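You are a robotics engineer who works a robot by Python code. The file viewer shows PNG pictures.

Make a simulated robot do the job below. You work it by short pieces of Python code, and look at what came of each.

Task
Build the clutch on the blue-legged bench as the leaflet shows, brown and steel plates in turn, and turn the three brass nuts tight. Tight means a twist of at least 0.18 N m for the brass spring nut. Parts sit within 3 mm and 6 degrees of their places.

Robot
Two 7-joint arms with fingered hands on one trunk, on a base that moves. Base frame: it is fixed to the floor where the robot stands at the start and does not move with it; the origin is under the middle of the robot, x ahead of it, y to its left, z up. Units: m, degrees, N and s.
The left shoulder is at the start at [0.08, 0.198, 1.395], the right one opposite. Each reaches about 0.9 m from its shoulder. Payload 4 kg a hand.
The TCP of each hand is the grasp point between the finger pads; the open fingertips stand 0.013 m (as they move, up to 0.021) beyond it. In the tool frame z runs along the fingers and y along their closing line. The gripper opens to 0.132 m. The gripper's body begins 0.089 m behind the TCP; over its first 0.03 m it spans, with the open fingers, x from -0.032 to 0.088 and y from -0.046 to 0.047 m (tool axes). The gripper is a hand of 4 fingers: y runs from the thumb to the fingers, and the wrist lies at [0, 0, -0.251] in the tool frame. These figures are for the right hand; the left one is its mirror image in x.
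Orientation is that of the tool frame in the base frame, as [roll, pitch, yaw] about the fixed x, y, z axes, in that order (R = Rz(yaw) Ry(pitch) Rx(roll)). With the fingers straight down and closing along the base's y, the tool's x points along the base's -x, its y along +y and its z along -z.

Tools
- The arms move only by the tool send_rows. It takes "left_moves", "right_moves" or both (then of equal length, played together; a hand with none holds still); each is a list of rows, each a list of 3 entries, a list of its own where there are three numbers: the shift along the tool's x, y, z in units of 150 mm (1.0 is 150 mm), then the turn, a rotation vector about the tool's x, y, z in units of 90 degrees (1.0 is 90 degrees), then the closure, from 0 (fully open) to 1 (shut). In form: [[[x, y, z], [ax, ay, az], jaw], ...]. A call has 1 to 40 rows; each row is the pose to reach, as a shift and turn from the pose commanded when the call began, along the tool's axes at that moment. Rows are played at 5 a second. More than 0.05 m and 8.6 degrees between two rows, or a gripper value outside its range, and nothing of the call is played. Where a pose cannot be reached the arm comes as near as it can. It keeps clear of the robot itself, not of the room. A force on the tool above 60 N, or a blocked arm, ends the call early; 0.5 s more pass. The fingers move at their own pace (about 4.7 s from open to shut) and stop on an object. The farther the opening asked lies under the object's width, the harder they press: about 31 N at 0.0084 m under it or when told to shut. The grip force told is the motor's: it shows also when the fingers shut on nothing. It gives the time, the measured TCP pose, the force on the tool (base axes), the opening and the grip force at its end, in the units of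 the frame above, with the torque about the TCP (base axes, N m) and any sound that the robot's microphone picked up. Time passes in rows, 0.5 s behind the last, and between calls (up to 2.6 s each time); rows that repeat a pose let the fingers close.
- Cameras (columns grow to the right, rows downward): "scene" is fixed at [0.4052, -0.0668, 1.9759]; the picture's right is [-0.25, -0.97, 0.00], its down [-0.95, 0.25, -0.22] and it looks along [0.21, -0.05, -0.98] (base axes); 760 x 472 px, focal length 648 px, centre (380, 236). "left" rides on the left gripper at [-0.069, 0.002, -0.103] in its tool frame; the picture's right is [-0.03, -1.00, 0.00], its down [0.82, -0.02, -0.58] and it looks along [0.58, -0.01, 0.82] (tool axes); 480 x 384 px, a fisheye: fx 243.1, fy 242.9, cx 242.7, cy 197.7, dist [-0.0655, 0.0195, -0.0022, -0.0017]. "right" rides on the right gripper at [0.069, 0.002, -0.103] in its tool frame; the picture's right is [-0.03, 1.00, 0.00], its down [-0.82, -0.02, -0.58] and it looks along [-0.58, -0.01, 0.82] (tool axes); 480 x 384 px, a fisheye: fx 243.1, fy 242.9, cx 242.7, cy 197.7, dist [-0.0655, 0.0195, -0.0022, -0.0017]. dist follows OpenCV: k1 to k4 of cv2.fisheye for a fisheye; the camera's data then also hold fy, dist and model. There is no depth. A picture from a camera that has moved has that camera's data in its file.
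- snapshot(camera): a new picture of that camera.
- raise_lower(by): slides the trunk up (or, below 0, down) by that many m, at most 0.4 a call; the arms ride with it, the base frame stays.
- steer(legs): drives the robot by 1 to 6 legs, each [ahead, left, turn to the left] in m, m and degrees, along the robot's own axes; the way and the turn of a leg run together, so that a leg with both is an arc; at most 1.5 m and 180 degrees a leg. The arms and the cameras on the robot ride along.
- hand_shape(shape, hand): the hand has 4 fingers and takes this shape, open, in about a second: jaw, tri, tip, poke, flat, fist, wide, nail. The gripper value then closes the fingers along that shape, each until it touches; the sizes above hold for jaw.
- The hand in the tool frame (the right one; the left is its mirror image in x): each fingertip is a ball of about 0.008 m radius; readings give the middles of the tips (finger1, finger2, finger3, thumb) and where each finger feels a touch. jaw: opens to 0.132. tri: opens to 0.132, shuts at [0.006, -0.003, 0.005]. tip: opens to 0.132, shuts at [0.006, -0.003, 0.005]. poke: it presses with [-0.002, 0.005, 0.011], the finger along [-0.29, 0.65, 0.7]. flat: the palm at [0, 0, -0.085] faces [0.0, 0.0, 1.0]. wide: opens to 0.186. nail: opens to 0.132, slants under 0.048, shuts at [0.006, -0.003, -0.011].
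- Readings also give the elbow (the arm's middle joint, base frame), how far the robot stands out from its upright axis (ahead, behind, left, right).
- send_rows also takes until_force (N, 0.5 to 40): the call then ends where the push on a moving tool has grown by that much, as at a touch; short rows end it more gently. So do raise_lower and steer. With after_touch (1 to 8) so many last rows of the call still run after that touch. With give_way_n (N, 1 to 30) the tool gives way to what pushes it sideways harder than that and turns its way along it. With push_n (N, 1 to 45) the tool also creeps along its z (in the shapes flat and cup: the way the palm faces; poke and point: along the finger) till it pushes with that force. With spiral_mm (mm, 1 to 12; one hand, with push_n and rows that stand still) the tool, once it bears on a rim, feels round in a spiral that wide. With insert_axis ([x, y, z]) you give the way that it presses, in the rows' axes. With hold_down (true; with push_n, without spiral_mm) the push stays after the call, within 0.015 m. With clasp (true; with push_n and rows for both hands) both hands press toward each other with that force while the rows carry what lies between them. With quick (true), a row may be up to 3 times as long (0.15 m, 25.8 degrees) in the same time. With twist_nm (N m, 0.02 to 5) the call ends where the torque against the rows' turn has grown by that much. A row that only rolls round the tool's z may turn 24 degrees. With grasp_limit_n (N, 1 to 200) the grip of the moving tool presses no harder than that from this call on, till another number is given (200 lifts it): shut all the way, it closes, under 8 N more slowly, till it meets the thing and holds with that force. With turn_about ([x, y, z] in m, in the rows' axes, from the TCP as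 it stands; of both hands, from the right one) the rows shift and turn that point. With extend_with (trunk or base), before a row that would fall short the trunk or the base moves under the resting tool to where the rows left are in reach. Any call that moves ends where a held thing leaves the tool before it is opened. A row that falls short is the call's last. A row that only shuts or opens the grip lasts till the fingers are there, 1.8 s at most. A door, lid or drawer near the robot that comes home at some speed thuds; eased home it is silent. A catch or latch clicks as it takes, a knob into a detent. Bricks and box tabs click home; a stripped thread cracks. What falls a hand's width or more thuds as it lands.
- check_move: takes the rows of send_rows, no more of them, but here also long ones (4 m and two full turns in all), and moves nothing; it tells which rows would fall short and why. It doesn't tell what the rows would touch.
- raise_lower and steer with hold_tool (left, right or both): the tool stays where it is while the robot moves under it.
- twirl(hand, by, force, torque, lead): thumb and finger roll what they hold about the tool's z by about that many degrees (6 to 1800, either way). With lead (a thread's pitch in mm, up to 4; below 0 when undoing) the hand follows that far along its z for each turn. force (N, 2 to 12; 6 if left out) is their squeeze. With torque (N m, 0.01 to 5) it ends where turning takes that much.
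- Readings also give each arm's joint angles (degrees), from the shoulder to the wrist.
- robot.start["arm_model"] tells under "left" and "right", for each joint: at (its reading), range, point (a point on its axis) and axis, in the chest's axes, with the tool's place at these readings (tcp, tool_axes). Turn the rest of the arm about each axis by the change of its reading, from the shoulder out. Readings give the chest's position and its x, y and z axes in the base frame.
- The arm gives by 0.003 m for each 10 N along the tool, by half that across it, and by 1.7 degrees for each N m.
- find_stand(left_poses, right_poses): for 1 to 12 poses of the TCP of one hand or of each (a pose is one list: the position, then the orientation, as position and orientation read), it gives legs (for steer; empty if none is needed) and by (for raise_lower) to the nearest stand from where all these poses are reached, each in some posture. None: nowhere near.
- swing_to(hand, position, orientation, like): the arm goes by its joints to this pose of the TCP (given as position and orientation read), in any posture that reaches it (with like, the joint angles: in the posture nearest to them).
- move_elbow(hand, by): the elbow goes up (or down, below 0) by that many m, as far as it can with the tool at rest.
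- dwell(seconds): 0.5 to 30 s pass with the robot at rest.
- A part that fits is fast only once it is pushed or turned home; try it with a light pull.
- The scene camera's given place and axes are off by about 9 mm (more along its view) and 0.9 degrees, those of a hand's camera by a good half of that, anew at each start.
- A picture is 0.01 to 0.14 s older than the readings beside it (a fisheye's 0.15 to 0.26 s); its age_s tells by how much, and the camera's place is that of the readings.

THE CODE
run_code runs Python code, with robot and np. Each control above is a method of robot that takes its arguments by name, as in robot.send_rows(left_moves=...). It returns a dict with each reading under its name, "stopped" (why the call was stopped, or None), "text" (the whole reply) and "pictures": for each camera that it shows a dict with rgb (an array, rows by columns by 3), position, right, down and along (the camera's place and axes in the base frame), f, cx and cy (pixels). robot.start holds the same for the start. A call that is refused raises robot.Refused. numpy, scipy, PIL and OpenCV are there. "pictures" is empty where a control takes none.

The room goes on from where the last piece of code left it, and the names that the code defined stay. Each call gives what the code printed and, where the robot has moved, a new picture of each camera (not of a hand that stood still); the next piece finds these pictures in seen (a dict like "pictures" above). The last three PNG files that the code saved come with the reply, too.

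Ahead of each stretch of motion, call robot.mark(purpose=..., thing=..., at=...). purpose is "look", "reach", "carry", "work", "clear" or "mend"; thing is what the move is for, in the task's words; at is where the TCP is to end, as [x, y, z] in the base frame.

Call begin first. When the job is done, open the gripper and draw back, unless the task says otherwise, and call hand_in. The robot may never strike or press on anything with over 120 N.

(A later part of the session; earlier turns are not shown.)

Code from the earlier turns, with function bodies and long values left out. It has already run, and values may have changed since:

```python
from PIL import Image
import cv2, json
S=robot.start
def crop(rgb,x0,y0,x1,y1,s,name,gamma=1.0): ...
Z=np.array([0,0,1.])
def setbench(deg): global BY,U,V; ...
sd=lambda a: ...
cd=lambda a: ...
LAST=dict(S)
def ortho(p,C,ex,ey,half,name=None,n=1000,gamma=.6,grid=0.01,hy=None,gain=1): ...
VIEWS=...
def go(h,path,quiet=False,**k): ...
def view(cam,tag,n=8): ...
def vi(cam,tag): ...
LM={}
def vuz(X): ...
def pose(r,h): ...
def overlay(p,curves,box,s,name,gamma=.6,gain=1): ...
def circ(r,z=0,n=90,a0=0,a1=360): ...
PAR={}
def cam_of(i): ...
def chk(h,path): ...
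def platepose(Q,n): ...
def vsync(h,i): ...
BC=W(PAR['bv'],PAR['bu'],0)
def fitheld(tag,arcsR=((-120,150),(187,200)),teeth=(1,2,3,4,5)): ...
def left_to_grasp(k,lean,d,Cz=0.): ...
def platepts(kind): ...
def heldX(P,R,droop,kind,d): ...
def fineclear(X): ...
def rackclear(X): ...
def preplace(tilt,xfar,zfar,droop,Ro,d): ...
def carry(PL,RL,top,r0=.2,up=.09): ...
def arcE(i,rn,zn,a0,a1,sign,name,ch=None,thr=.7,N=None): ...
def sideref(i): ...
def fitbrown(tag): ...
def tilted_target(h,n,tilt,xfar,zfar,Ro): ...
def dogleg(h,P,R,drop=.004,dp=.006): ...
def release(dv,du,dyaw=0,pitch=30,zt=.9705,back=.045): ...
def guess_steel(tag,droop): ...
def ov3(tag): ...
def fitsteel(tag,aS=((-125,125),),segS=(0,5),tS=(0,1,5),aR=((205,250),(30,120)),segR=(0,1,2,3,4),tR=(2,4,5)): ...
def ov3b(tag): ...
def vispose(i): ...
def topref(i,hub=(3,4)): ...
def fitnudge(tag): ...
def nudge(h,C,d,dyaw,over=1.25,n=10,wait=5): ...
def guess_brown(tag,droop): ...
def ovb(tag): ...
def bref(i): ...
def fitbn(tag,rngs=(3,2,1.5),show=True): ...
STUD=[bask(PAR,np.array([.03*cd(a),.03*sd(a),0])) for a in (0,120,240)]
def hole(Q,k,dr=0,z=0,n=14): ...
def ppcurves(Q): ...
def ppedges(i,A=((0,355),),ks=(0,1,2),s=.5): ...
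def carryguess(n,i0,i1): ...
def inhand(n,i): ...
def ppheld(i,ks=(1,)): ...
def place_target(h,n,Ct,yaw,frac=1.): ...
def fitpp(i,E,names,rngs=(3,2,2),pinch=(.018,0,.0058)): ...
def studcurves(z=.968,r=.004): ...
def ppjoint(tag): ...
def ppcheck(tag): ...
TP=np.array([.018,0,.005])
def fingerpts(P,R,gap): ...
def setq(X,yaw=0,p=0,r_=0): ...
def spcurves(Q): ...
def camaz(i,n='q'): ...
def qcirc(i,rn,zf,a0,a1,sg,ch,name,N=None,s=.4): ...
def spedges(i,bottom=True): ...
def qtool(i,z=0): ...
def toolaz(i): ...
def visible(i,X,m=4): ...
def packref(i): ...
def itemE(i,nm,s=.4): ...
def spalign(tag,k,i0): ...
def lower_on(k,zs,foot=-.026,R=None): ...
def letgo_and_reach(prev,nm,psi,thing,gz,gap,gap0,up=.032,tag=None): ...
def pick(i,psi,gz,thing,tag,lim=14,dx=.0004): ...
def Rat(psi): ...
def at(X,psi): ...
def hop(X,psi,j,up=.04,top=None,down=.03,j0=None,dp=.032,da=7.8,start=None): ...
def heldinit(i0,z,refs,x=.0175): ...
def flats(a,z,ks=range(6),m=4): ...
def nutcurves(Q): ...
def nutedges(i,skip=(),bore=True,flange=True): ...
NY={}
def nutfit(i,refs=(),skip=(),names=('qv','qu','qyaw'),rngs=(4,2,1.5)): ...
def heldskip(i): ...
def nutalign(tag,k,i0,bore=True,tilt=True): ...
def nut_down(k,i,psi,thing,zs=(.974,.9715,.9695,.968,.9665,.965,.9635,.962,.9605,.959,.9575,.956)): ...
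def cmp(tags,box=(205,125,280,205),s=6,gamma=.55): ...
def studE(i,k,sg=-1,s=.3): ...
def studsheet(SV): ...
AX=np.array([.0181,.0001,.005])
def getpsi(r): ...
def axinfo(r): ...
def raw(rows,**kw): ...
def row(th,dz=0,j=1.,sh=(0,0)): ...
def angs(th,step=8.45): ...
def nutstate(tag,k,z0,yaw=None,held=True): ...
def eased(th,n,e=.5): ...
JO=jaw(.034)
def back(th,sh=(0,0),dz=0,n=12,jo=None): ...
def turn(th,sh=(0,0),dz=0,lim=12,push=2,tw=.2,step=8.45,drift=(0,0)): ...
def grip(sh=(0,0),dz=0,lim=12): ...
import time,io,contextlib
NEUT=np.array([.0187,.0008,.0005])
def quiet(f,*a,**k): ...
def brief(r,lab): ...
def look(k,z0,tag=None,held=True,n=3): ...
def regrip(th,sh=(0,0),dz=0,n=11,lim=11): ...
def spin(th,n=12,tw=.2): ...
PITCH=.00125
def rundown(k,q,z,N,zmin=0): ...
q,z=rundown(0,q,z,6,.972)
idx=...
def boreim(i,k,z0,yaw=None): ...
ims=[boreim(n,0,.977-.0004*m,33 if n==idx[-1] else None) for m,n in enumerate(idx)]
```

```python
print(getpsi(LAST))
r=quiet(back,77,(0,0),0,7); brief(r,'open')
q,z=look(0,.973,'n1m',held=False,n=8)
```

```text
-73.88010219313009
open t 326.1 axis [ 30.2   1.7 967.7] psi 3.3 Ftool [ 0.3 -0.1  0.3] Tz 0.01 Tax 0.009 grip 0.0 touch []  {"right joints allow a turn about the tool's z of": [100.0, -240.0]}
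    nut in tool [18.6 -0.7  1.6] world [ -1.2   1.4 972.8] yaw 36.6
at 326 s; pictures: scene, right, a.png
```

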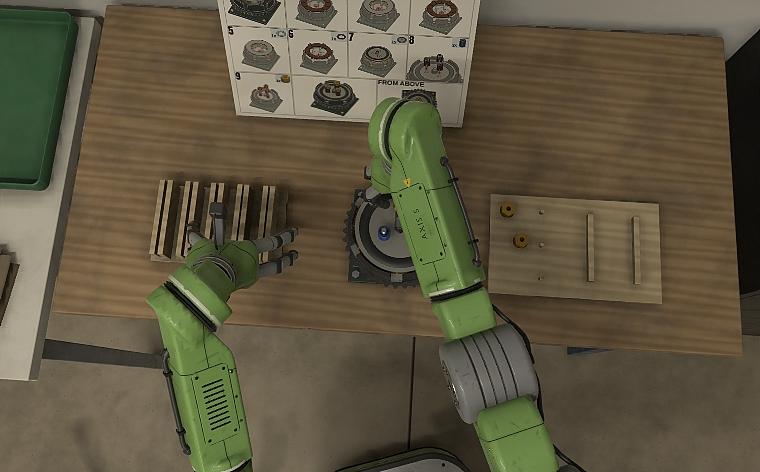

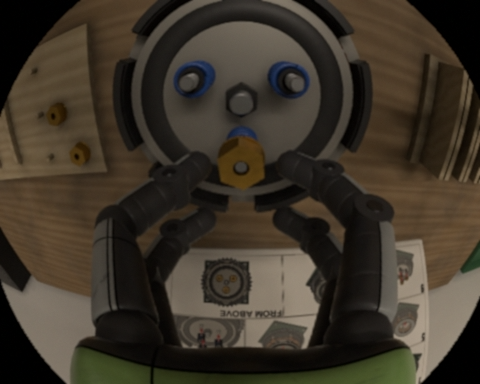

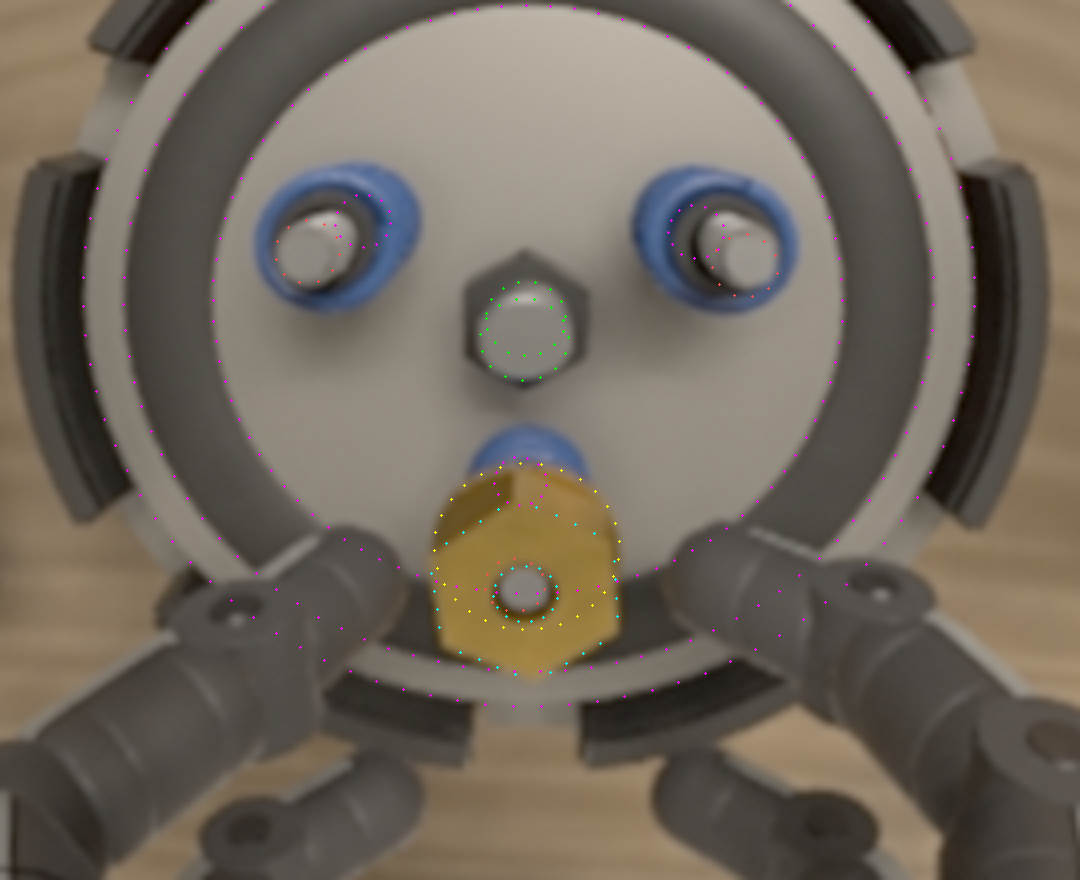

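```python
r=quiet(raw,[row(-4,.001,JO+.02,(0,-.0012)),row(-4,.001,1.,(0,-.0012)),row(-4,.001,1.,(0,-.0012))],grasp_limit_n=24); brief(r,'grip')
print(r['right_fingertips'])
r=raw([row(t) for t in np.arange(2,17,2.)],twist_nm=.24); brief(r,'tight'); print(r['right_fingertips'])
q,z=look(0,.973,'n1n',n=8)
```

```text
grip t 328.3 axis [ 30.8   0.5 966.4] psi 7.2 Ftool [ 0.  -0.4 -0.9] Tz -0.03 Tax -0.037 grip 23.8 touch [[0.0191, 0.0121, 0.0041], [0.0176, -0.0105, 0.0045]]  {'left_mean force': [0.04, -0.25, 0.15], 'right_mean force': [-0.17, -0.29, -0.21], "right joints allow a turn about the tool's z of": [110.0, -240.0]}
[[0.0182, 0.0159, 0.0048], [-0.0176, 0.0051, 0.0044], [-0.0181, -0.0038, 0.0041], [0.0179, -0.0169, 0.0045]]
t 331.0 stop: stopped in row 7 (right hand): the torque grew by the amount asked; the commanded pose is now the measured one | axis [ 29.8   0.8 966.2] psi -4.2 F [0.9 1.3 0. ] T [0.03 0.   0.22] Tax [0.023 0.005 0.248] gap 0.0126 grip 24.0 touch [[0.018, 0.0123, 0.0049], None, None, [0.019, -0.0111, 0.0048]] q7 70.3
   > right joints allow a turn about the tool's z of: [100.0, -250.0]
   > stopped in row 7 (right hand): the torque grew by the amount asked; the commanded pose is now the measured one
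tight t 331.0 axis [ 29.8   0.8 966.2] psi -4.2 Ftool [-0.3  1.5  0. ] Tz 0.22 Tax 0.248 grip 24.0 touch [[0.018, 0.0123, 0.0049], [0.019, -0.0111, 0.0048]] stopped in row 7 (right hand): the torque grew by the amount asked; the commanded pose is now the measured one {"right joints allow a turn about the tool's z of": [100.0, -250.0], 'stopped in row 7 (right hand)': 'the torque grew by the amount asked; the commanded pose is now the measured one'}
[[0.0182, 0.0159, 0.0048], [-0.0176, 0.0051, 0.0044], [-0.0181, -0.0038, 0.0041], [0.0179, -0.0169, 0.0045]]
    nut in tool [19.1  0.4 -0.7] world [ -1.1   0.5 972.3] yaw 33.5
at 331 s; pictures: scene, right, a.png
```

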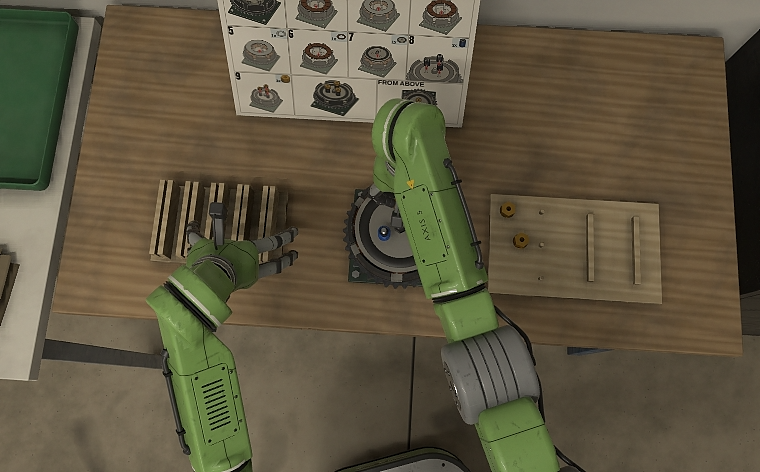

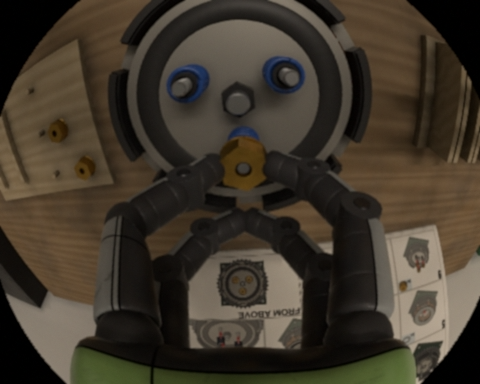

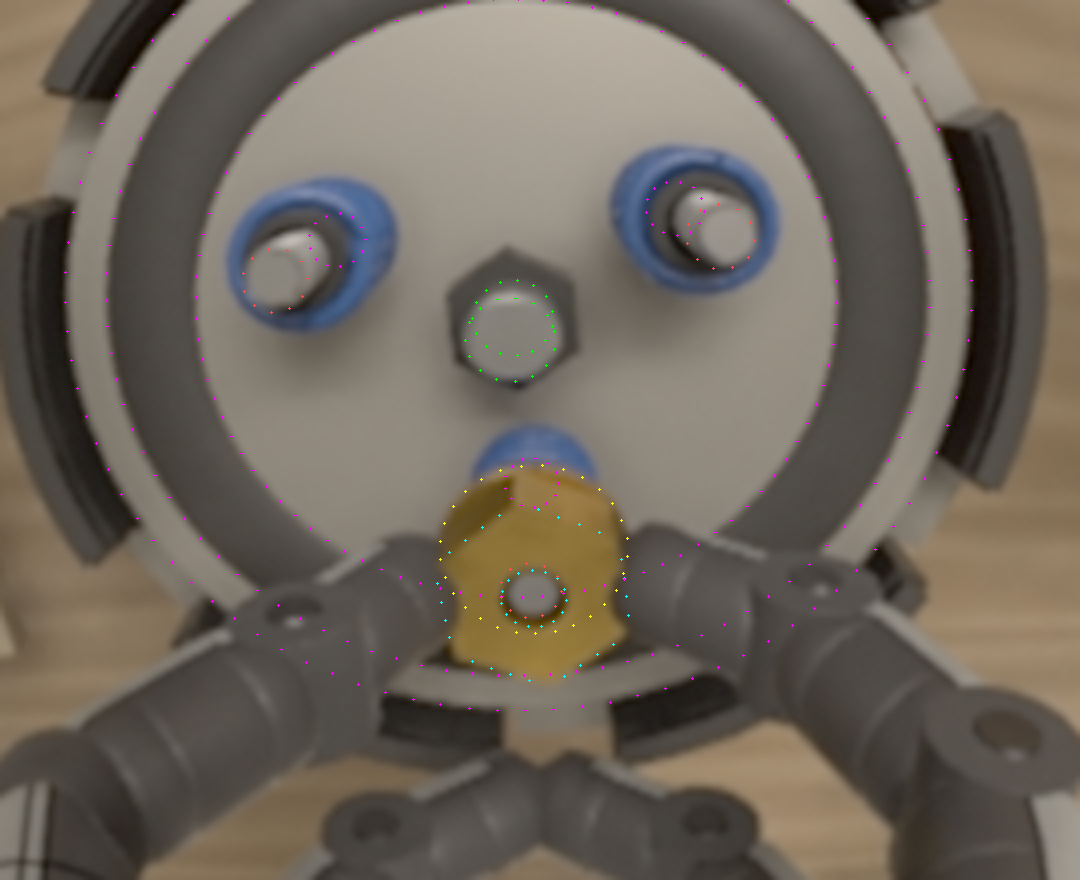

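```python
r=raw([row(t) for t in (1.5,3,4.5,4.5,4.5)],twist_nm=.12); brief(r,'tight')
q,z=look(0,.973,'n1o',n=8)
def yawfit(tag,k,z0,y0,held=True):
    for _ in range(3):
        quiet(nutstate,tag,k,z0,y0,held); y0=PAR['qyaw']
    i=vi('right',tag); C,_=platepose(PAR,'q'); im=ortho(cam_of(i),C,-U,V,.018,None,n=360,gain=1.5,gamma=.8,grid=0)
    for m in range(6):
        a=y0+30+60*m; cv2.circle(im,(int(180-133*sd(a)),int(180-133*cd(a))),2,(0,255,255),-1)
    cv2.putText(im,'%s %.1f'%(tag,y0),(4,16),0,.5,(255,255,255)); return im
Image.fromarray(np.hstack([yawfit('w159',0,.973,35),yawfit('n1m',0,.973,35,False),yawfit('n1n',0,.973,35),yawfit('n1o',0,.973,35)])).save('b.png')
```

```text
t 333.3 stop: None | axis [ 31.1   0.6 967.2] psi -8.4 F [-1.1 -0.1  0.3] T [0.02 0.01 0.35] Tax [ 0.018 -0.     0.339] gap 0.0126 grip 24.1 touch [[0.0174, 0.0117, 0.0049], None, None, [0.0193, -0.0127, 0.0049]] q7 74.2
   > right joints allow a turn about the tool's z of: [90.0, -250.0]
tight t 333.3 axis [ 31.1   0.6 967.2] psi -8.4 Ftool [ 0.9 -0.6 -0.3] Tz 0.35 Tax 0.339 grip 24.1 touch [[0.0174, 0.0117, 0.0049], [0.0193, -0.0127, 0.0049]]  {'left_mean force': [0.04, -0.07, 0.09], 'right_mean force': [-0.44, 0.08, 0.28], "right joints allow a turn about the tool's z of": [90.0, -250.0]}
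    nut in tool [18.9  0.4 -0.7] world [ -1.2   0.4 972.4] yaw 33.0
at 333 s; pictures: scene, right, a.png, b.png
```

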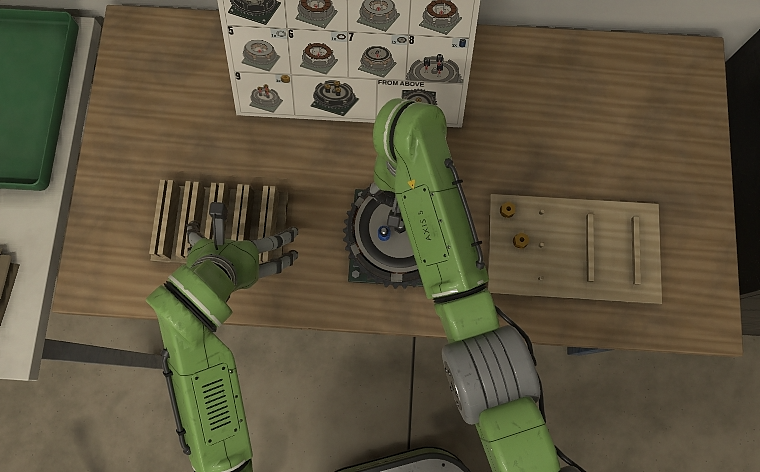

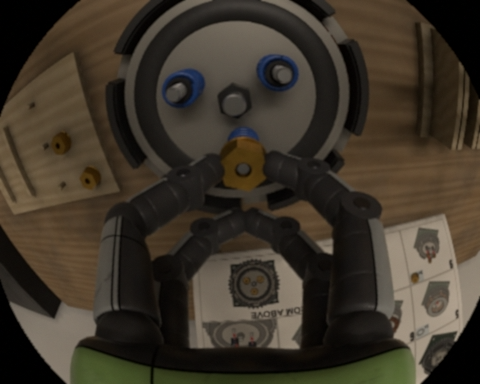

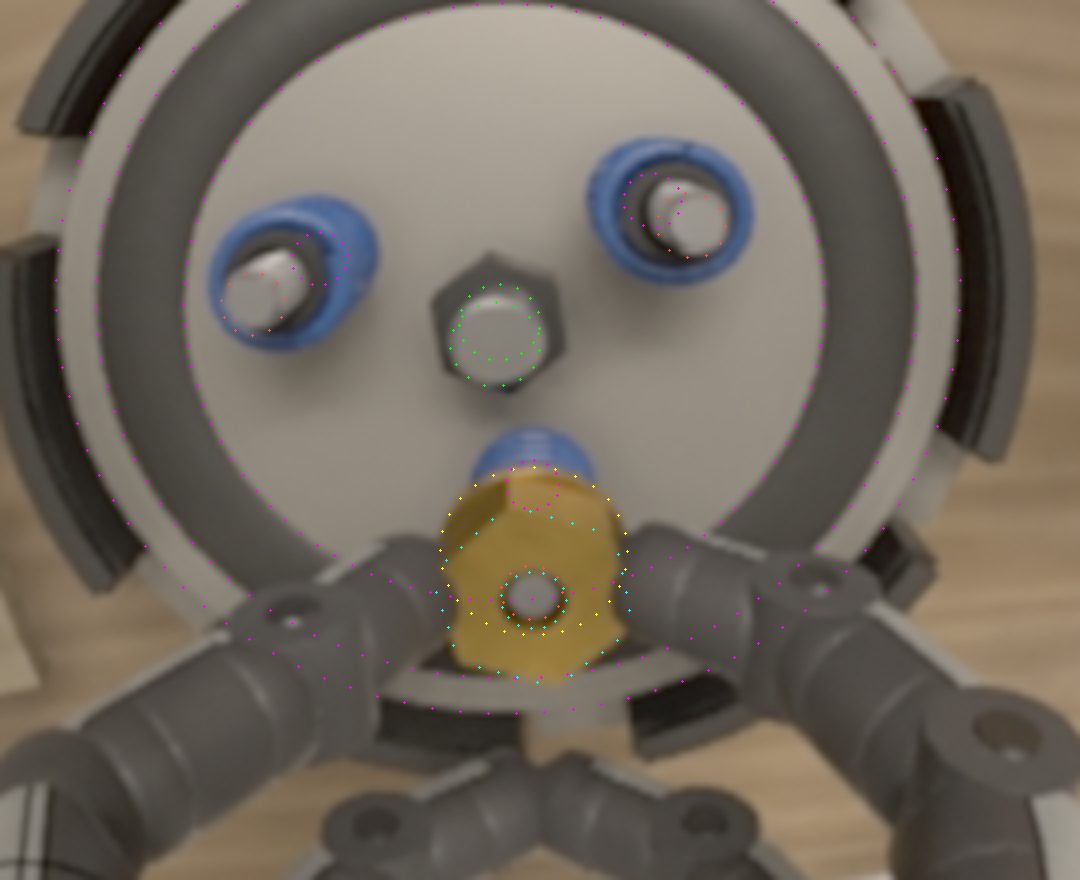

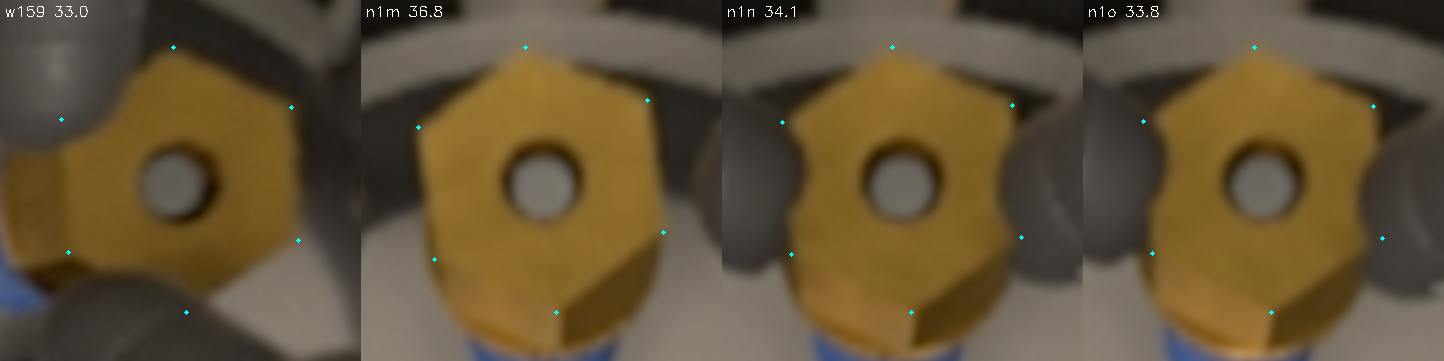

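```python
def topfit(tag,k,z=.9708):
    i=vi('right',tag); c=cam_of(i); im=ortho(c,STUD[k]+Z*z,-U,V,.007,None,n=224,gain=1.3,gamma=.8,grid=0); cv2.circle(im,(112,112),int(.0032*16000),(0,255,255),1); cv2.putText(im,'%s %d'%(tag,k),(4,16),0,.5,(255,255,0)); return im
SV=[('n1i',1),('n1m',1),('n1n',1),('n1o',1),('n1g',1),('n1m',0),('n1i',2),('n1m',2),('n1n',2),('w158',2),('n1g',2),('w158',0)]
ims=[topfit(*s) for s in SV]; Image.fromarray(np.vstack([np.hstack(ims[k:k+6]) for k in range(0,12,6)])).save('b.png')
```

```text
at 333 s; pictures: b.png
```

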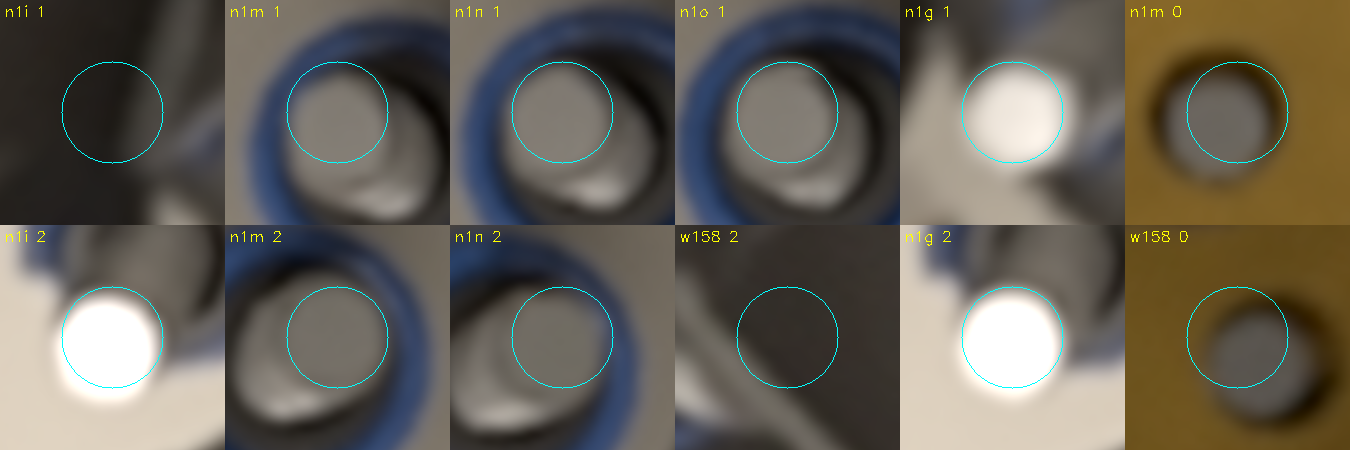

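```python
STUD0=[s.copy() for s in STUD]
STUD[0]=STUD0[0]-V*.0013+U*.0002; STUD[1]=STUD0[1]-V*.0008; STUD[2]=STUD0[2]-V*.0006+U*.0002
def nutclear(k,psi,gap,z=.968,tp=None,others=None):
    R=Rat(psi); P=STUD[k]+Z*z-R@(TP if tp is None else tp); y=gap/2+.008; pts=[]
    prof=np.array([(y-.008,.005),(y-.005,.012),(y+.003,.0145),(y+.009,.008),(y+.02,-.008),(y*.4+.052,-.035)])
    prof=np.vstack([np.linspace(a,b,4) for a,b in zip(prof[:-1],prof[1:])])
    X=P+np.array([(x+dx,s*yy,zz) for x in(-.018,.018) for dx in(-.008,-.004,0,.004,.008) for s in(-1,1) for yy,zz in prof])@R.T
    return [round(1e3*np.hypot(np.maximum(np.linalg.norm((X-STUD[m])[:,:2],axis=1)-rr,0),np.maximum(X[:,2]-.9725,0)).min(),1) for m,rr in others]
for psi in (20,30,45,60,120,180,195,210,220): print(psi,nutclear(1,psi,.0355,others=[(0,.0133),(2,.004)]))
robot.mark(purpose='clear',thing='first brass nut',at=[float(x) for x in pose(LAST,'right')[0]])
i=letgo_and_reach('first brass nut','nutF',119.5,'second brass nut',.871,.033,.033,tag='n2a')
setq(LM['nutF'],NY['nutF']); nutfit(i); overlay(cam_of(i),nutcurves(PAR),(110,20,380,240),4,'a.png',.6,1.3)
```

```text
20 [np.float64(0.0), np.float64(8.2)]
30 [np.float64(0.0), np.float64(14.3)]
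45 [np.float64(0.0), np.float64(24.5)]
60 [np.float64(0.0), np.float64(32.7)]
120 [np.float64(23.3), np.float64(32.9)]
180 [np.float64(23.2), np.float64(6.5)]
195 [np.float64(15.1), np.float64(6.4)]
210 [np.float64(5.4), np.float64(2.9)]
220 [np.float64(0.5), np.float64(0.0)]
every row is in reach
0.0337 None
t 339.7 stopped: None | pos [ 0.6503 -0.3306  0.8997] err mm [-1.1 -0.9 -1.3] rot err [ 0.06 -0.29 -0.58]
  F [-0.5, 0.3, -0.3] T [0.02, 0.02, 0.04] gap 0.034 grip 0.0 q [13.2, 38.8, 26.2, 31.2, 140.3, 117.9, -63.9] chest z 1.3242
  tips [[0.0185, 0.025, 0.0053], [-0.0177, 0.0237, 0.0043], [-0.0178, -0.0254, 0.0054], [0.0184, -0.0246, 0.0049]]
   {"right joints allow a turn about the tool's z of": [240.0, -110.0]}
  bore 30 / 30 med 0.13 mad 0.13;
  view d []
  bore 30 / 30 med 0.1 mad 0.1;  f0 4 / 4 med 0.0 mad 0.05;  f1 4 / 4 med 0.0 mad 0.01;  f2 4 / 4 med -0.25 mad 0.25;  f3 3 / 4 med -0.51 mad 0.51;  f4 4 / 4 med -0.06 mad 0.06;  f5 4 / 4 med -0.05 mad 0.05;  flange 8 / 10 med -0.8 mad 0.9;
  view d []
top in tool [ 0.0171 -0.0025  0.0256] axis [ 0.0023 -0.0048 -1.    ] world [ 0.7292 -0.1257  0.8741]
yaw 30.39196546412917
at 340 s; pictures: scene, right, a.png
```

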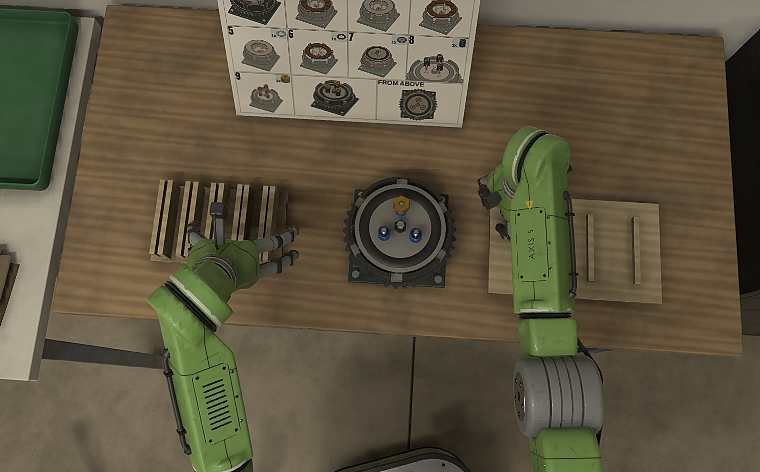

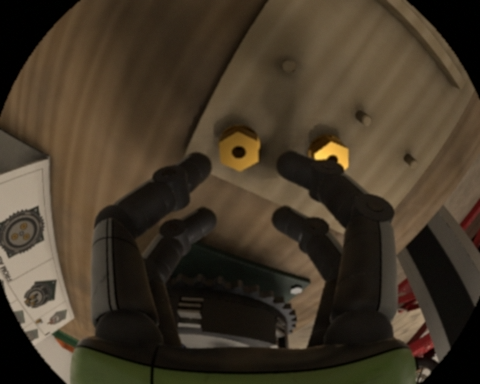

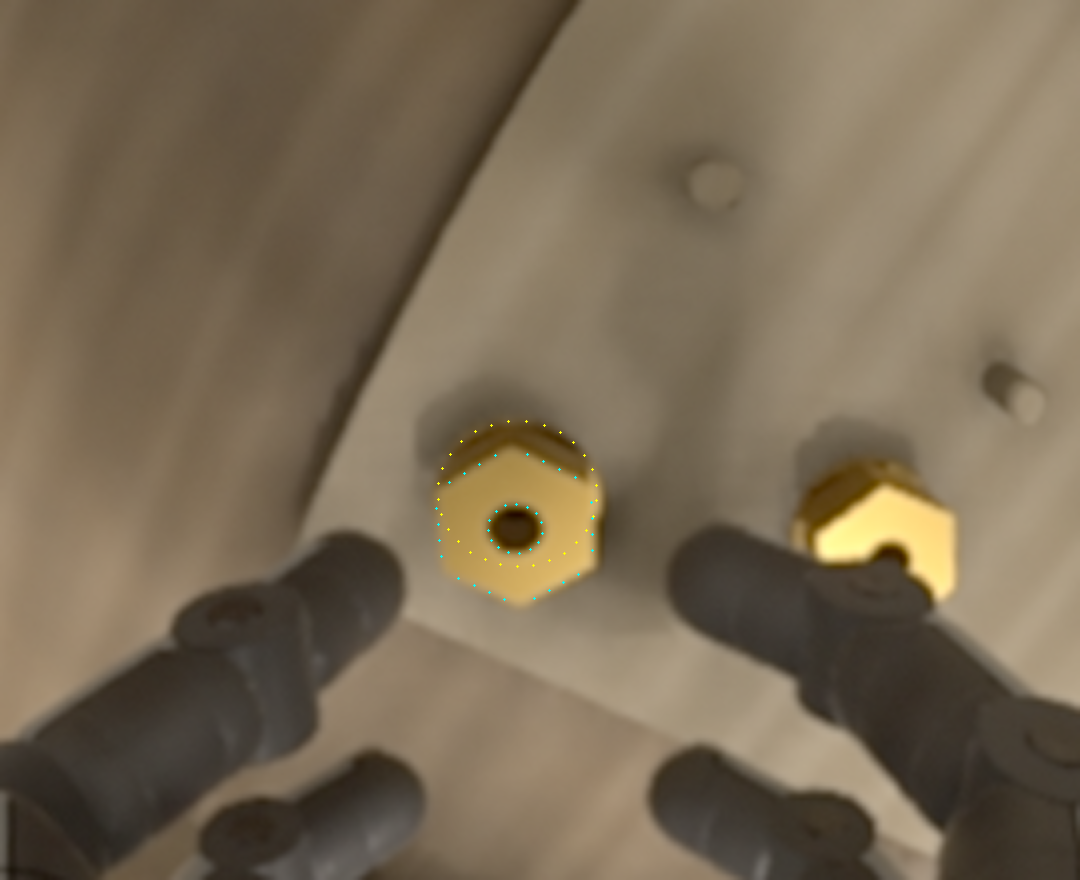

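```python
def fingerortho(tag,x):
    i=vi('right',tag); P,R=vispose(i); c=cam_of(i)
    return ortho(c,P+R@np.array([x,0,-.01]),R[:,1],-R[:,2],.07,None,n=1120,hy=.03,gain=1.8,gamma=.6,grid=.01)
Image.fromarray(np.vstack([fingerortho('n2a',.018),fingerortho('n1o',.018)])).save('a.png')
Image.fromarray(np.vstack([fingerortho('n2a',-.018),fingerortho('n1o',-.018)])).save('b.png')
crop(VIEWS[vi('left','n1h')]['p']['rgb'],380,20,480,260,5,'c.png',.6)
```

```text
at 340 s; pictures: a.png, b.png, c.png
```

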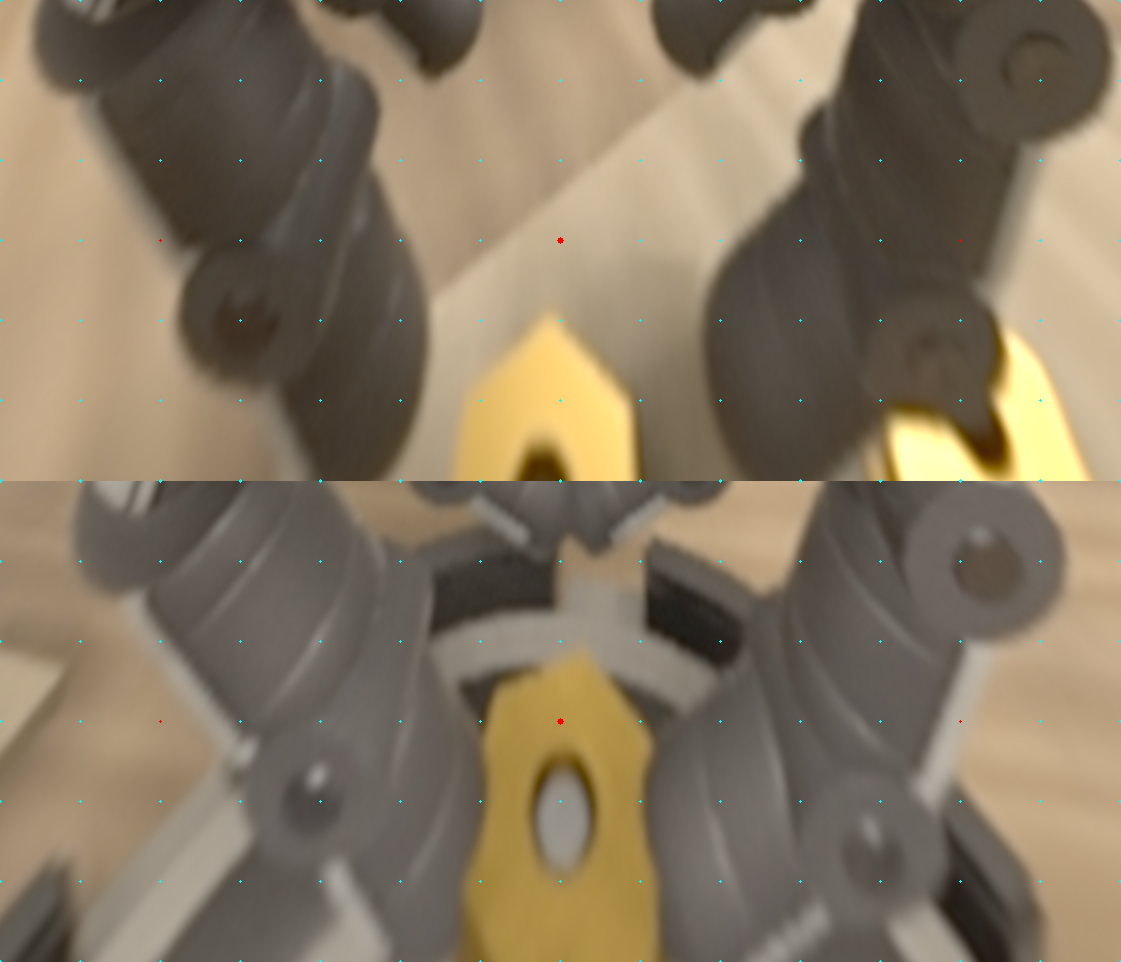

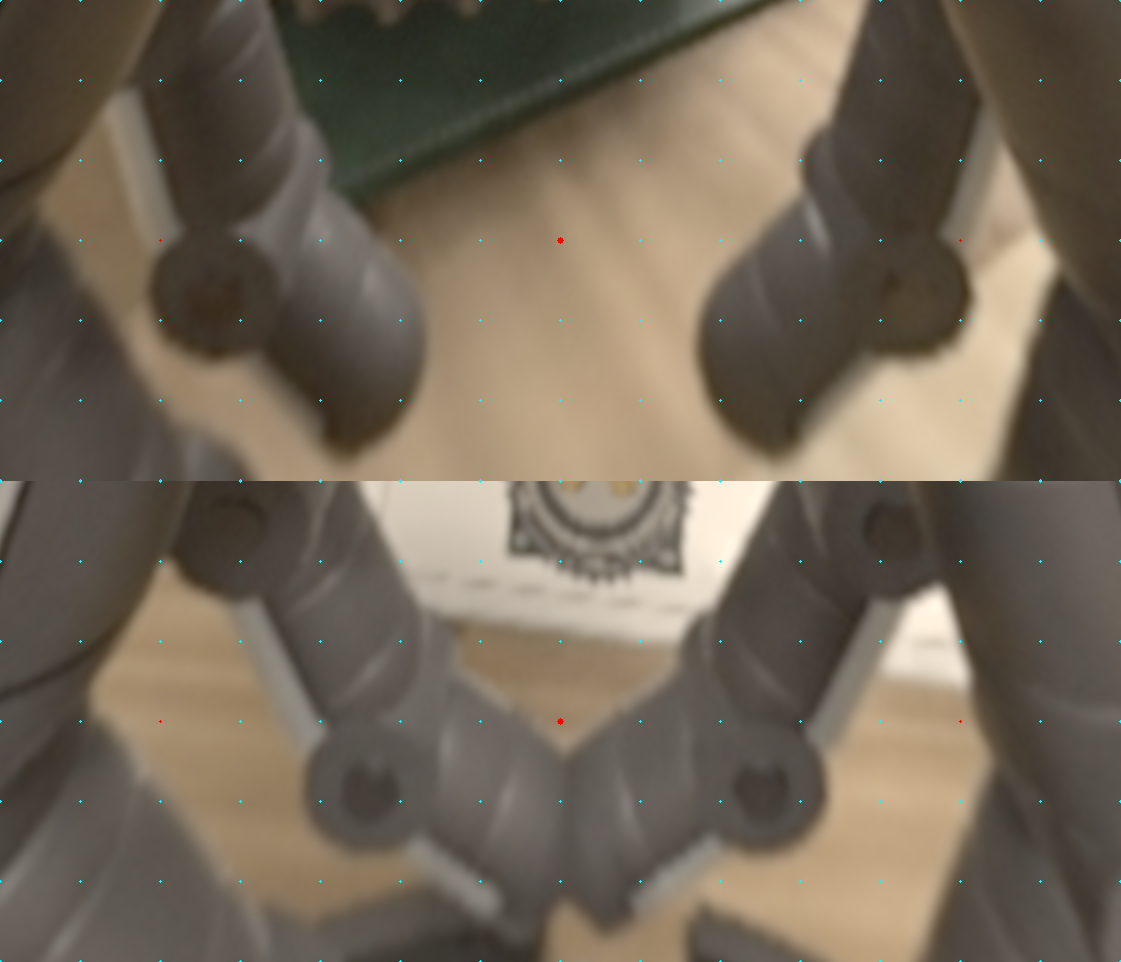

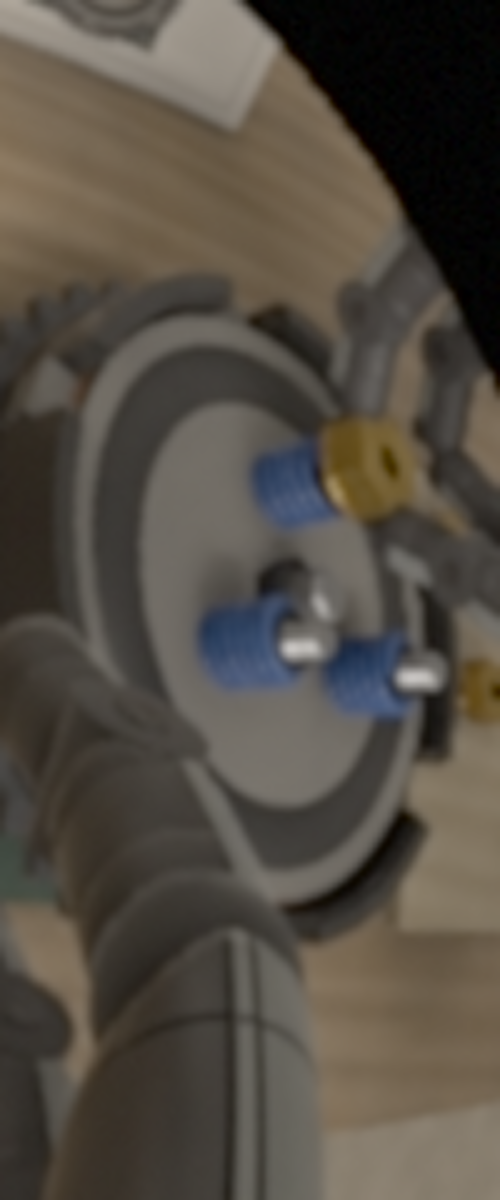

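```python
def hexpts(C,yaw,ztop=.9725):
    if yaw is None: B=circ(.0133,0,48)
    else:
        c=np.array([[cd(yaw+30+60*m),sd(yaw+30+60*m)] for m in range(7)])*.0133; b=np.vstack([np.linspace(a,b,8) for a,b in zip(c[:-1],c[1:])]); B=b[:,:1]*V+b[:,1:]*U
    return np.vstack([C+B*s+Z*(ztop-d) for s,d in((1,0),(.7,0),(.4,0),(1,.003),(1,.006),(1,.01))])
def studpts(C): return np.vstack([C+circ(r_,z_,16) for r_,z_ in((.0032,.971),(.004,.969),(.004,.965),(.004,.961),(.0095,.958))])
def fclear(k,psi,gap,depth,obst,x0=.018,idle=None):
    R=Rat(psi); P=STUD[k]+Z*(.9725-depth)-R@np.array([x0,0,.005]); Q=(obst-P)@R; best=1
    for x in(.018,-.018):
        y=(gap if (idle is None or x*x0>0) else idle)/2+.008
        for s in(1,-1):
            ch=[(y,.005),(y+.009,-.0157),(y+.025,-.046)] if (x>0 and s<0) else [(y,.005),(y+.016,-.0115),(y+.027,-.044)]
            for (y0,z0),(y1,z1) in zip(ch[:-1],ch[1:]):
                a=np.array([x,s*y0,z0]); d=np.array([x,s*y1,z1])-a; t=np.clip((Q-a)@d/(d@d),0,1); best=min(best,np.linalg.norm(Q-a-t[:,None]*d,axis=1).min()-.0085)
    return round(best*1e3,1)
ob=np.vstack([hexpts(STUD[0],33.5),studpts(STUD[2])])
print('stud1'); 
for psi in list(range(20,100,8))+list(range(170,245,8)): print(psi,[float(fclear(1,psi,g,d,ob,idle=il)) for g,d,il in((.020,.004,0),(.028,.004,None),(.031,.004,None),(.034,.004,None),(.031,.003,None),(.034,-.004,None))])
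ob2=np.vstack([hexpts(STUD[0],33.5),hexpts(STUD[1],None)])
print('stud2')
for psi in list(range(140,220,8))+list(range(268,345,8)): print(psi,[float(fclear(2,psi,g,d,ob2,idle=il)) for g,d,il in((.020,.004,0),(.028,.004,None),(.031,.004,None),(.034,.004,None),(.031,.003,None),(.034,-.004,None))],'pair2',psi-180,[float(fclear(2,psi-180,g,d,ob2,-.018,idle=il)) for g,d,il in((.020,.004,0),(.028,.004,None),(.031,.004,None),(.031,.003,None),(.034,-.004,None))])
```

```text
stud1
20 [3.0, -6.8, -7.7, -7.7, -7.1, -3.4]
28 [7.3, -2.2, -3.3, -4.3, -2.6, 1.0]
36 [11.8, 2.7, 1.7, 0.8, 2.4, 5.8]
44 [11.1, 7.6, 6.3, 5.0, 6.7, 8.0]
52 [10.3, 6.7, 5.4, 4.0, 5.8, 7.2]
60 [10.0, 6.3, 4.9, 3.5, 5.3, 6.7]
68 [10.0, 6.3, 5.0, 3.6, 5.4, 6.8]
76 [10.5, 7.0, 5.7, 4.4, 6.1, 7.4]
84 [11.8, 8.8, 7.7, 6.7, 8.0, 9.1]
92 [13.8, 11.4, 10.6, 9.9, 10.8, 11.6]
170 [12.8, 10.2, 9.2, 8.2, 9.8, 13.3]
178 [11.8, 8.9, 7.8, 6.8, 8.5, 12.3]
186 [12.1, 9.3, 8.3, 7.2, 8.9, 12.6]
194 [13.7, 11.2, 10.3, 9.4, 10.9, 14.2]
202 [13.1, 11.9, 11.6, 11.1, 11.8, 13.4]
210 [9.8, 6.9, 6.0, 5.1, 6.5, 9.8]
218 [7.0, 1.7, 0.7, -0.3, 1.4, 5.0]
226 [5.4, -2.3, -3.3, -4.4, -2.7, 1.1]
234 [4.7, -4.1, -4.8, -5.3, -4.3, -1.1]
242 [2.8, -2.7, -2.9, -2.8, -2.8, -0.0]
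stud2
140 [1.9, -7.9, -7.8, -7.9, -8.1, -4.2] pair2 -40 [1.9, -7.9, -7.8, -8.1, -4.2]
148 [6.0, -3.6, -4.5, -5.4, -3.9, -0.4] pair2 -32 [6.0, -3.6, -4.5, -3.9, -0.4]
156 [10.4, 1.6, 0.7, -0.1, 1.3, 4.5] pair2 -24 [7.9, 1.6, 0.7, 1.3, 4.5]
164 [10.2, 6.9, 5.7, 4.5, 6.0, 7.3] pair2 -16 [5.5, 2.9, 2.0, 2.6, 6.0]
172 [9.1, 5.5, 4.2, 2.9, 4.6, 5.9] pair2 -8 [4.0, 1.2, 0.1, 0.8, 4.5]
180 [8.7, 5.0, 3.6, 2.3, 4.0, 5.4] pair2 0 [3.4, 0.5, -0.5, 0.2, 3.9]
188 [9.0, 5.4, 4.1, 2.8, 4.5, 5.9] pair2 8 [3.9, 1.1, 0.1, 0.7, 4.4]
196 [10.1, 6.8, 5.6, 4.4, 5.9, 7.2] pair2 16 [5.3, 2.8, 1.9, 2.5, 5.8]
204 [11.7, 8.9, 7.9, 6.9, 8.1, 9.2] pair2 24 [7.7, 5.6, 4.9, 5.3, 8.1]
212 [13.9, 11.6, 10.8, 10.0, 11.0, 11.8] pair2 32 [10.8, 9.2, 8.6, 9.0, 11.1]
268 [10.7, 9.1, 8.6, 8.2, 9.0, 11.0] pair2 88 [10.7, 9.1, 8.6, 9.0, 11.0]
276 [7.7, 5.5, 4.8, 4.1, 5.3, 8.1] pair2 96 [7.7, 5.5, 4.8, 5.3, 8.1]
284 [5.6, 3.0, 2.0, 1.0, 2.6, 6.2] pair2 104 [5.6, 3.0, 2.0, 2.6, 6.2]
292 [4.8, 2.0, 0.9, -0.2, 1.6, 5.3] pair2 112 [4.8, 2.0, 0.9, 1.6, 5.3]
300 [4.4, 1.5, 0.4, -0.6, 1.1, 4.9] pair2 120 [4.4, 1.5, 0.4, 1.1, 4.9]
308 [4.4, 1.6, 0.5, -0.6, 1.2, 5.0] pair2 128 [4.4, 1.6, 0.5, 1.2, 5.0]
316 [5.2, 2.5, 1.6, 0.6, 2.2, 5.7] pair2 136 [5.2, 2.5, 1.6, 2.2, 5.7]
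324 [7.3, 3.2, 2.3, 1.4, 2.9, 6.2] pair2 144 [7.3, 5.3, 4.6, 5.0, 7.3]
332 [7.2, -2.0, -3.0, -3.9, -2.3, 1.1] pair2 152 [9.3, 1.2, -0.1, 0.3, 1.6]
340 [2.9, -6.6, -7.5, -8.0, -6.9, -3.4] pair2 160 [6.5, -4.5, -5.8, -5.4, -3.4]
at 340 s; pictures: none, as the robot has not moved
```

```python
i=vi('right','n2a'); setq(LM['nutF'],NY['nutF']); quiet(nutfit,i)
i0=pick(i,PAR['qyaw']+90,.871,'second brass nut','n2b',lim=14,dx=0)
print(LAST.get('right_touch'))
heldinit(i0,PAR['znut'],[]); nutfit(i0,skip=heldskip(i0)); overlay(cam_of(i0),nutcurves(PAR),(110,20,380,240),4,'a.png',.6,1.3)
print([k for k in LM])
```

```text
t 343.5 stopped: None | pos [ 0.651  -0.3286  0.8758] err mm [ 0.8 -0.1 -0.2] rot err [0.08 0.12 0.33]
  F [-0.8, -0.2, 0.3] T [0.0, -0.03, 0.0] gap 0.0131 grip 13.7 q [12.9, 41.2, 21.4, 29.9, 143.1, 112.8, -62.8] chest z 1.3242
  tips [[0.0174, 0.0158, 0.0045], [-0.0185, 0.0044, 0.0039], [-0.0182, -0.0046, 0.0037], [0.0184, -0.0166, 0.0051]]
   {'left_mean force': [0.2, -0.11, 0.07], 'right_mean force': [0.03, -0.14, 0.04], 'right_touch': [[0.0174, 0.0111, 0.0052], None, None, [0.0182, -0.0123, 0.005]], "right joints allow a turn about the tool's z of": [230.0, -110.0]}
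[[0.0174, 0.0111, 0.0052], None, None, [0.0182, -0.0123, 0.005]]
  bore 30 / 30 med 0.0 mad 0.1;
  view d []
  bore 30 / 30 med 0.01 mad 0.09;  f1 4 / 4 med -0.24 mad 0.24;  f2 4 / 4 med -0.59 mad 0.59;  f4 4 / 4 med -0.21 mad 0.21;  f5 4 / 4 med -0.31 mad 0.31;  flange 10 / 10 med -1.11 mad 1.11;
  view d []
top in tool [ 0.0186 -0.0001  0.0021] axis [-0.0015 -0.0025 -1.    ] world [ 0.7298 -0.1246  0.8741]
yaw 30.588607045235555
['trayNL', 'trayFL', 'trayNR', 'nutN', 'nutM', 'nutF', 'spN', 'spM', 'spF', 'boltNR', 'boltNL', 'boltFL', 'gNR', 'gNL', 'gFL', 'stF', 'stL', 'stR', 'tNR', 'tNL', 'b1t', 'b2t', 'b3t', 'b1f', 'b2f', 'rNR', 'rFR', 'leafR', 'b3f', 'leafL', 'rNL', 'hA', 'hB', 'hC', 'pin']
at 344 s; pictures: scene, right, a.png
```

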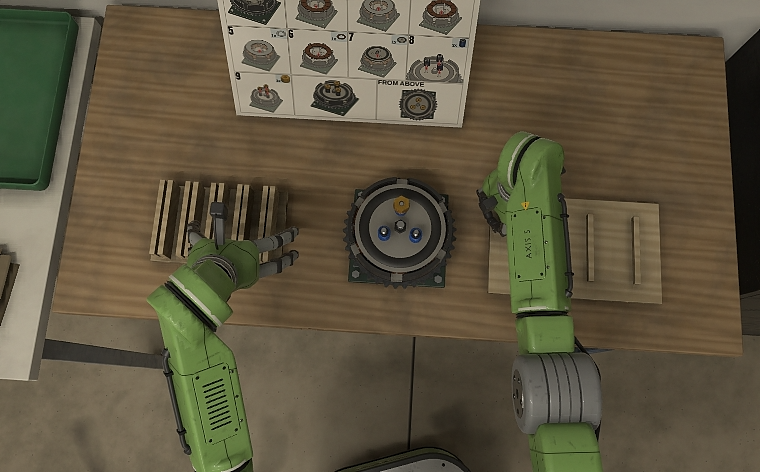

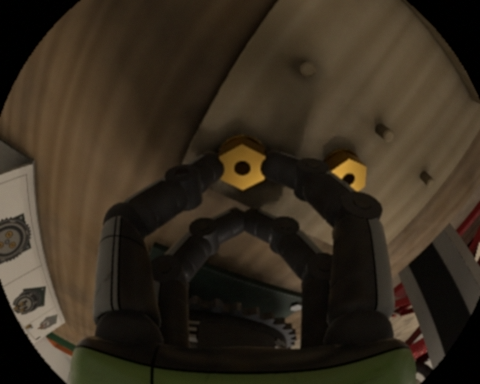

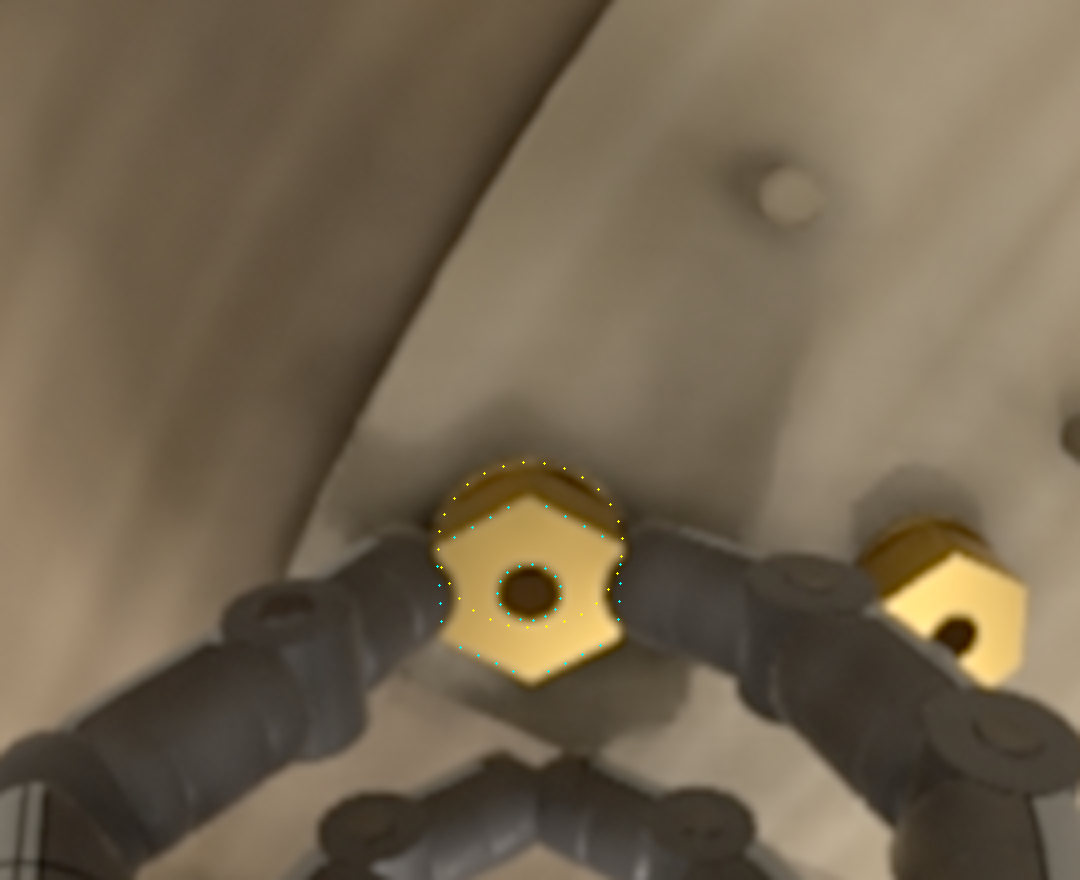

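```python
vsync('right',i0); pr=hop(STUD[1]+Z*.988,216,1.,up=.025,down=.012,top=1.035,dp=.028); c=chk('right',pr); assert c['text'].startswith('every')
robot.mark(purpose='carry',thing='second brass nut',at=[float(x) for x in at(STUD[1]+Z*.975,216)[0]])
r=go('right',pr); view('right','n2c'); view('left','n2c')
SAVEQ={k:PAR[k] for k in PAR if k[0]=='q'}
i=nutalign('n2c',1,i0)
crop(VIEWS[vi('left','n2c')]['p']['rgb'],390,80,480,210,8,'c.png',.7)
Image.fromarray(np.hstack([topfit('n2c',k) for k in (0,1,2)])).save('b.png')
```

```text
every row is in reach
t 348.0 stopped: None | pos [ 0.6341 -0.1258  0.9943] err mm [ 1.9 -2.1  1.3] rot err [-0.22  0.03  0.02]
  F [-0.3, 0.2, -0.4] T [0.0, 0.0, 0.02] gap 0.0131 grip 14.1 q [-7.5, 29.4, 59.0, 16.0, 131.7, 131.6, -148.5] chest z 1.321
  tips [[0.0174, 0.0158, 0.0045], [-0.0185, 0.0044, 0.0039], [-0.0182, -0.0046, 0.0037], [0.0184, -0.0166, 0.0051]]
   {'right_touch': [[0.0176, 0.011, 0.0049], None, None, [0.0185, -0.0117, 0.0047]], "right joints allow a turn about the tool's z of": [340.0, -30.0]}
  Pa 37 / 37 med -0.1 mad 0.1;  Pb 37 / 37 med -0.1 mad 0.1;  wo 5 / 9 med -0.2 mad 1.0;  wo 9 / 9 med 0.3 mad 0.3;  wo 9 / 9 med 0.6 mad 0.6;
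  view d [array([-0.8,  1.9, -0.5,  0.3,  0.3,  0.5])]
  bore 24 / 30 med -0.01 mad 0.1;  f1 4 / 4 med 0.17 mad 0.17;  f2 4 / 4 med 0.19 mad 0.19;  f4 4 / 4 med -0.01 mad 0.06;  f5 4 / 4 med -0.35 mad 0.35;
  view d []
top in tool [ 0.0185 -0.0002  0.002 ] axis [ 0.0013 -0.0041 -1.    ] world [0.6548 0.089  0.9932]
tilt 0.45 0.21 yaw 126.6
foot-stud [  0.93  -0.57 979.72] top-stud [  0.91  -0.45 993.22]
at 348 s; pictures: scene, right, a.png, c.png, b.png
```

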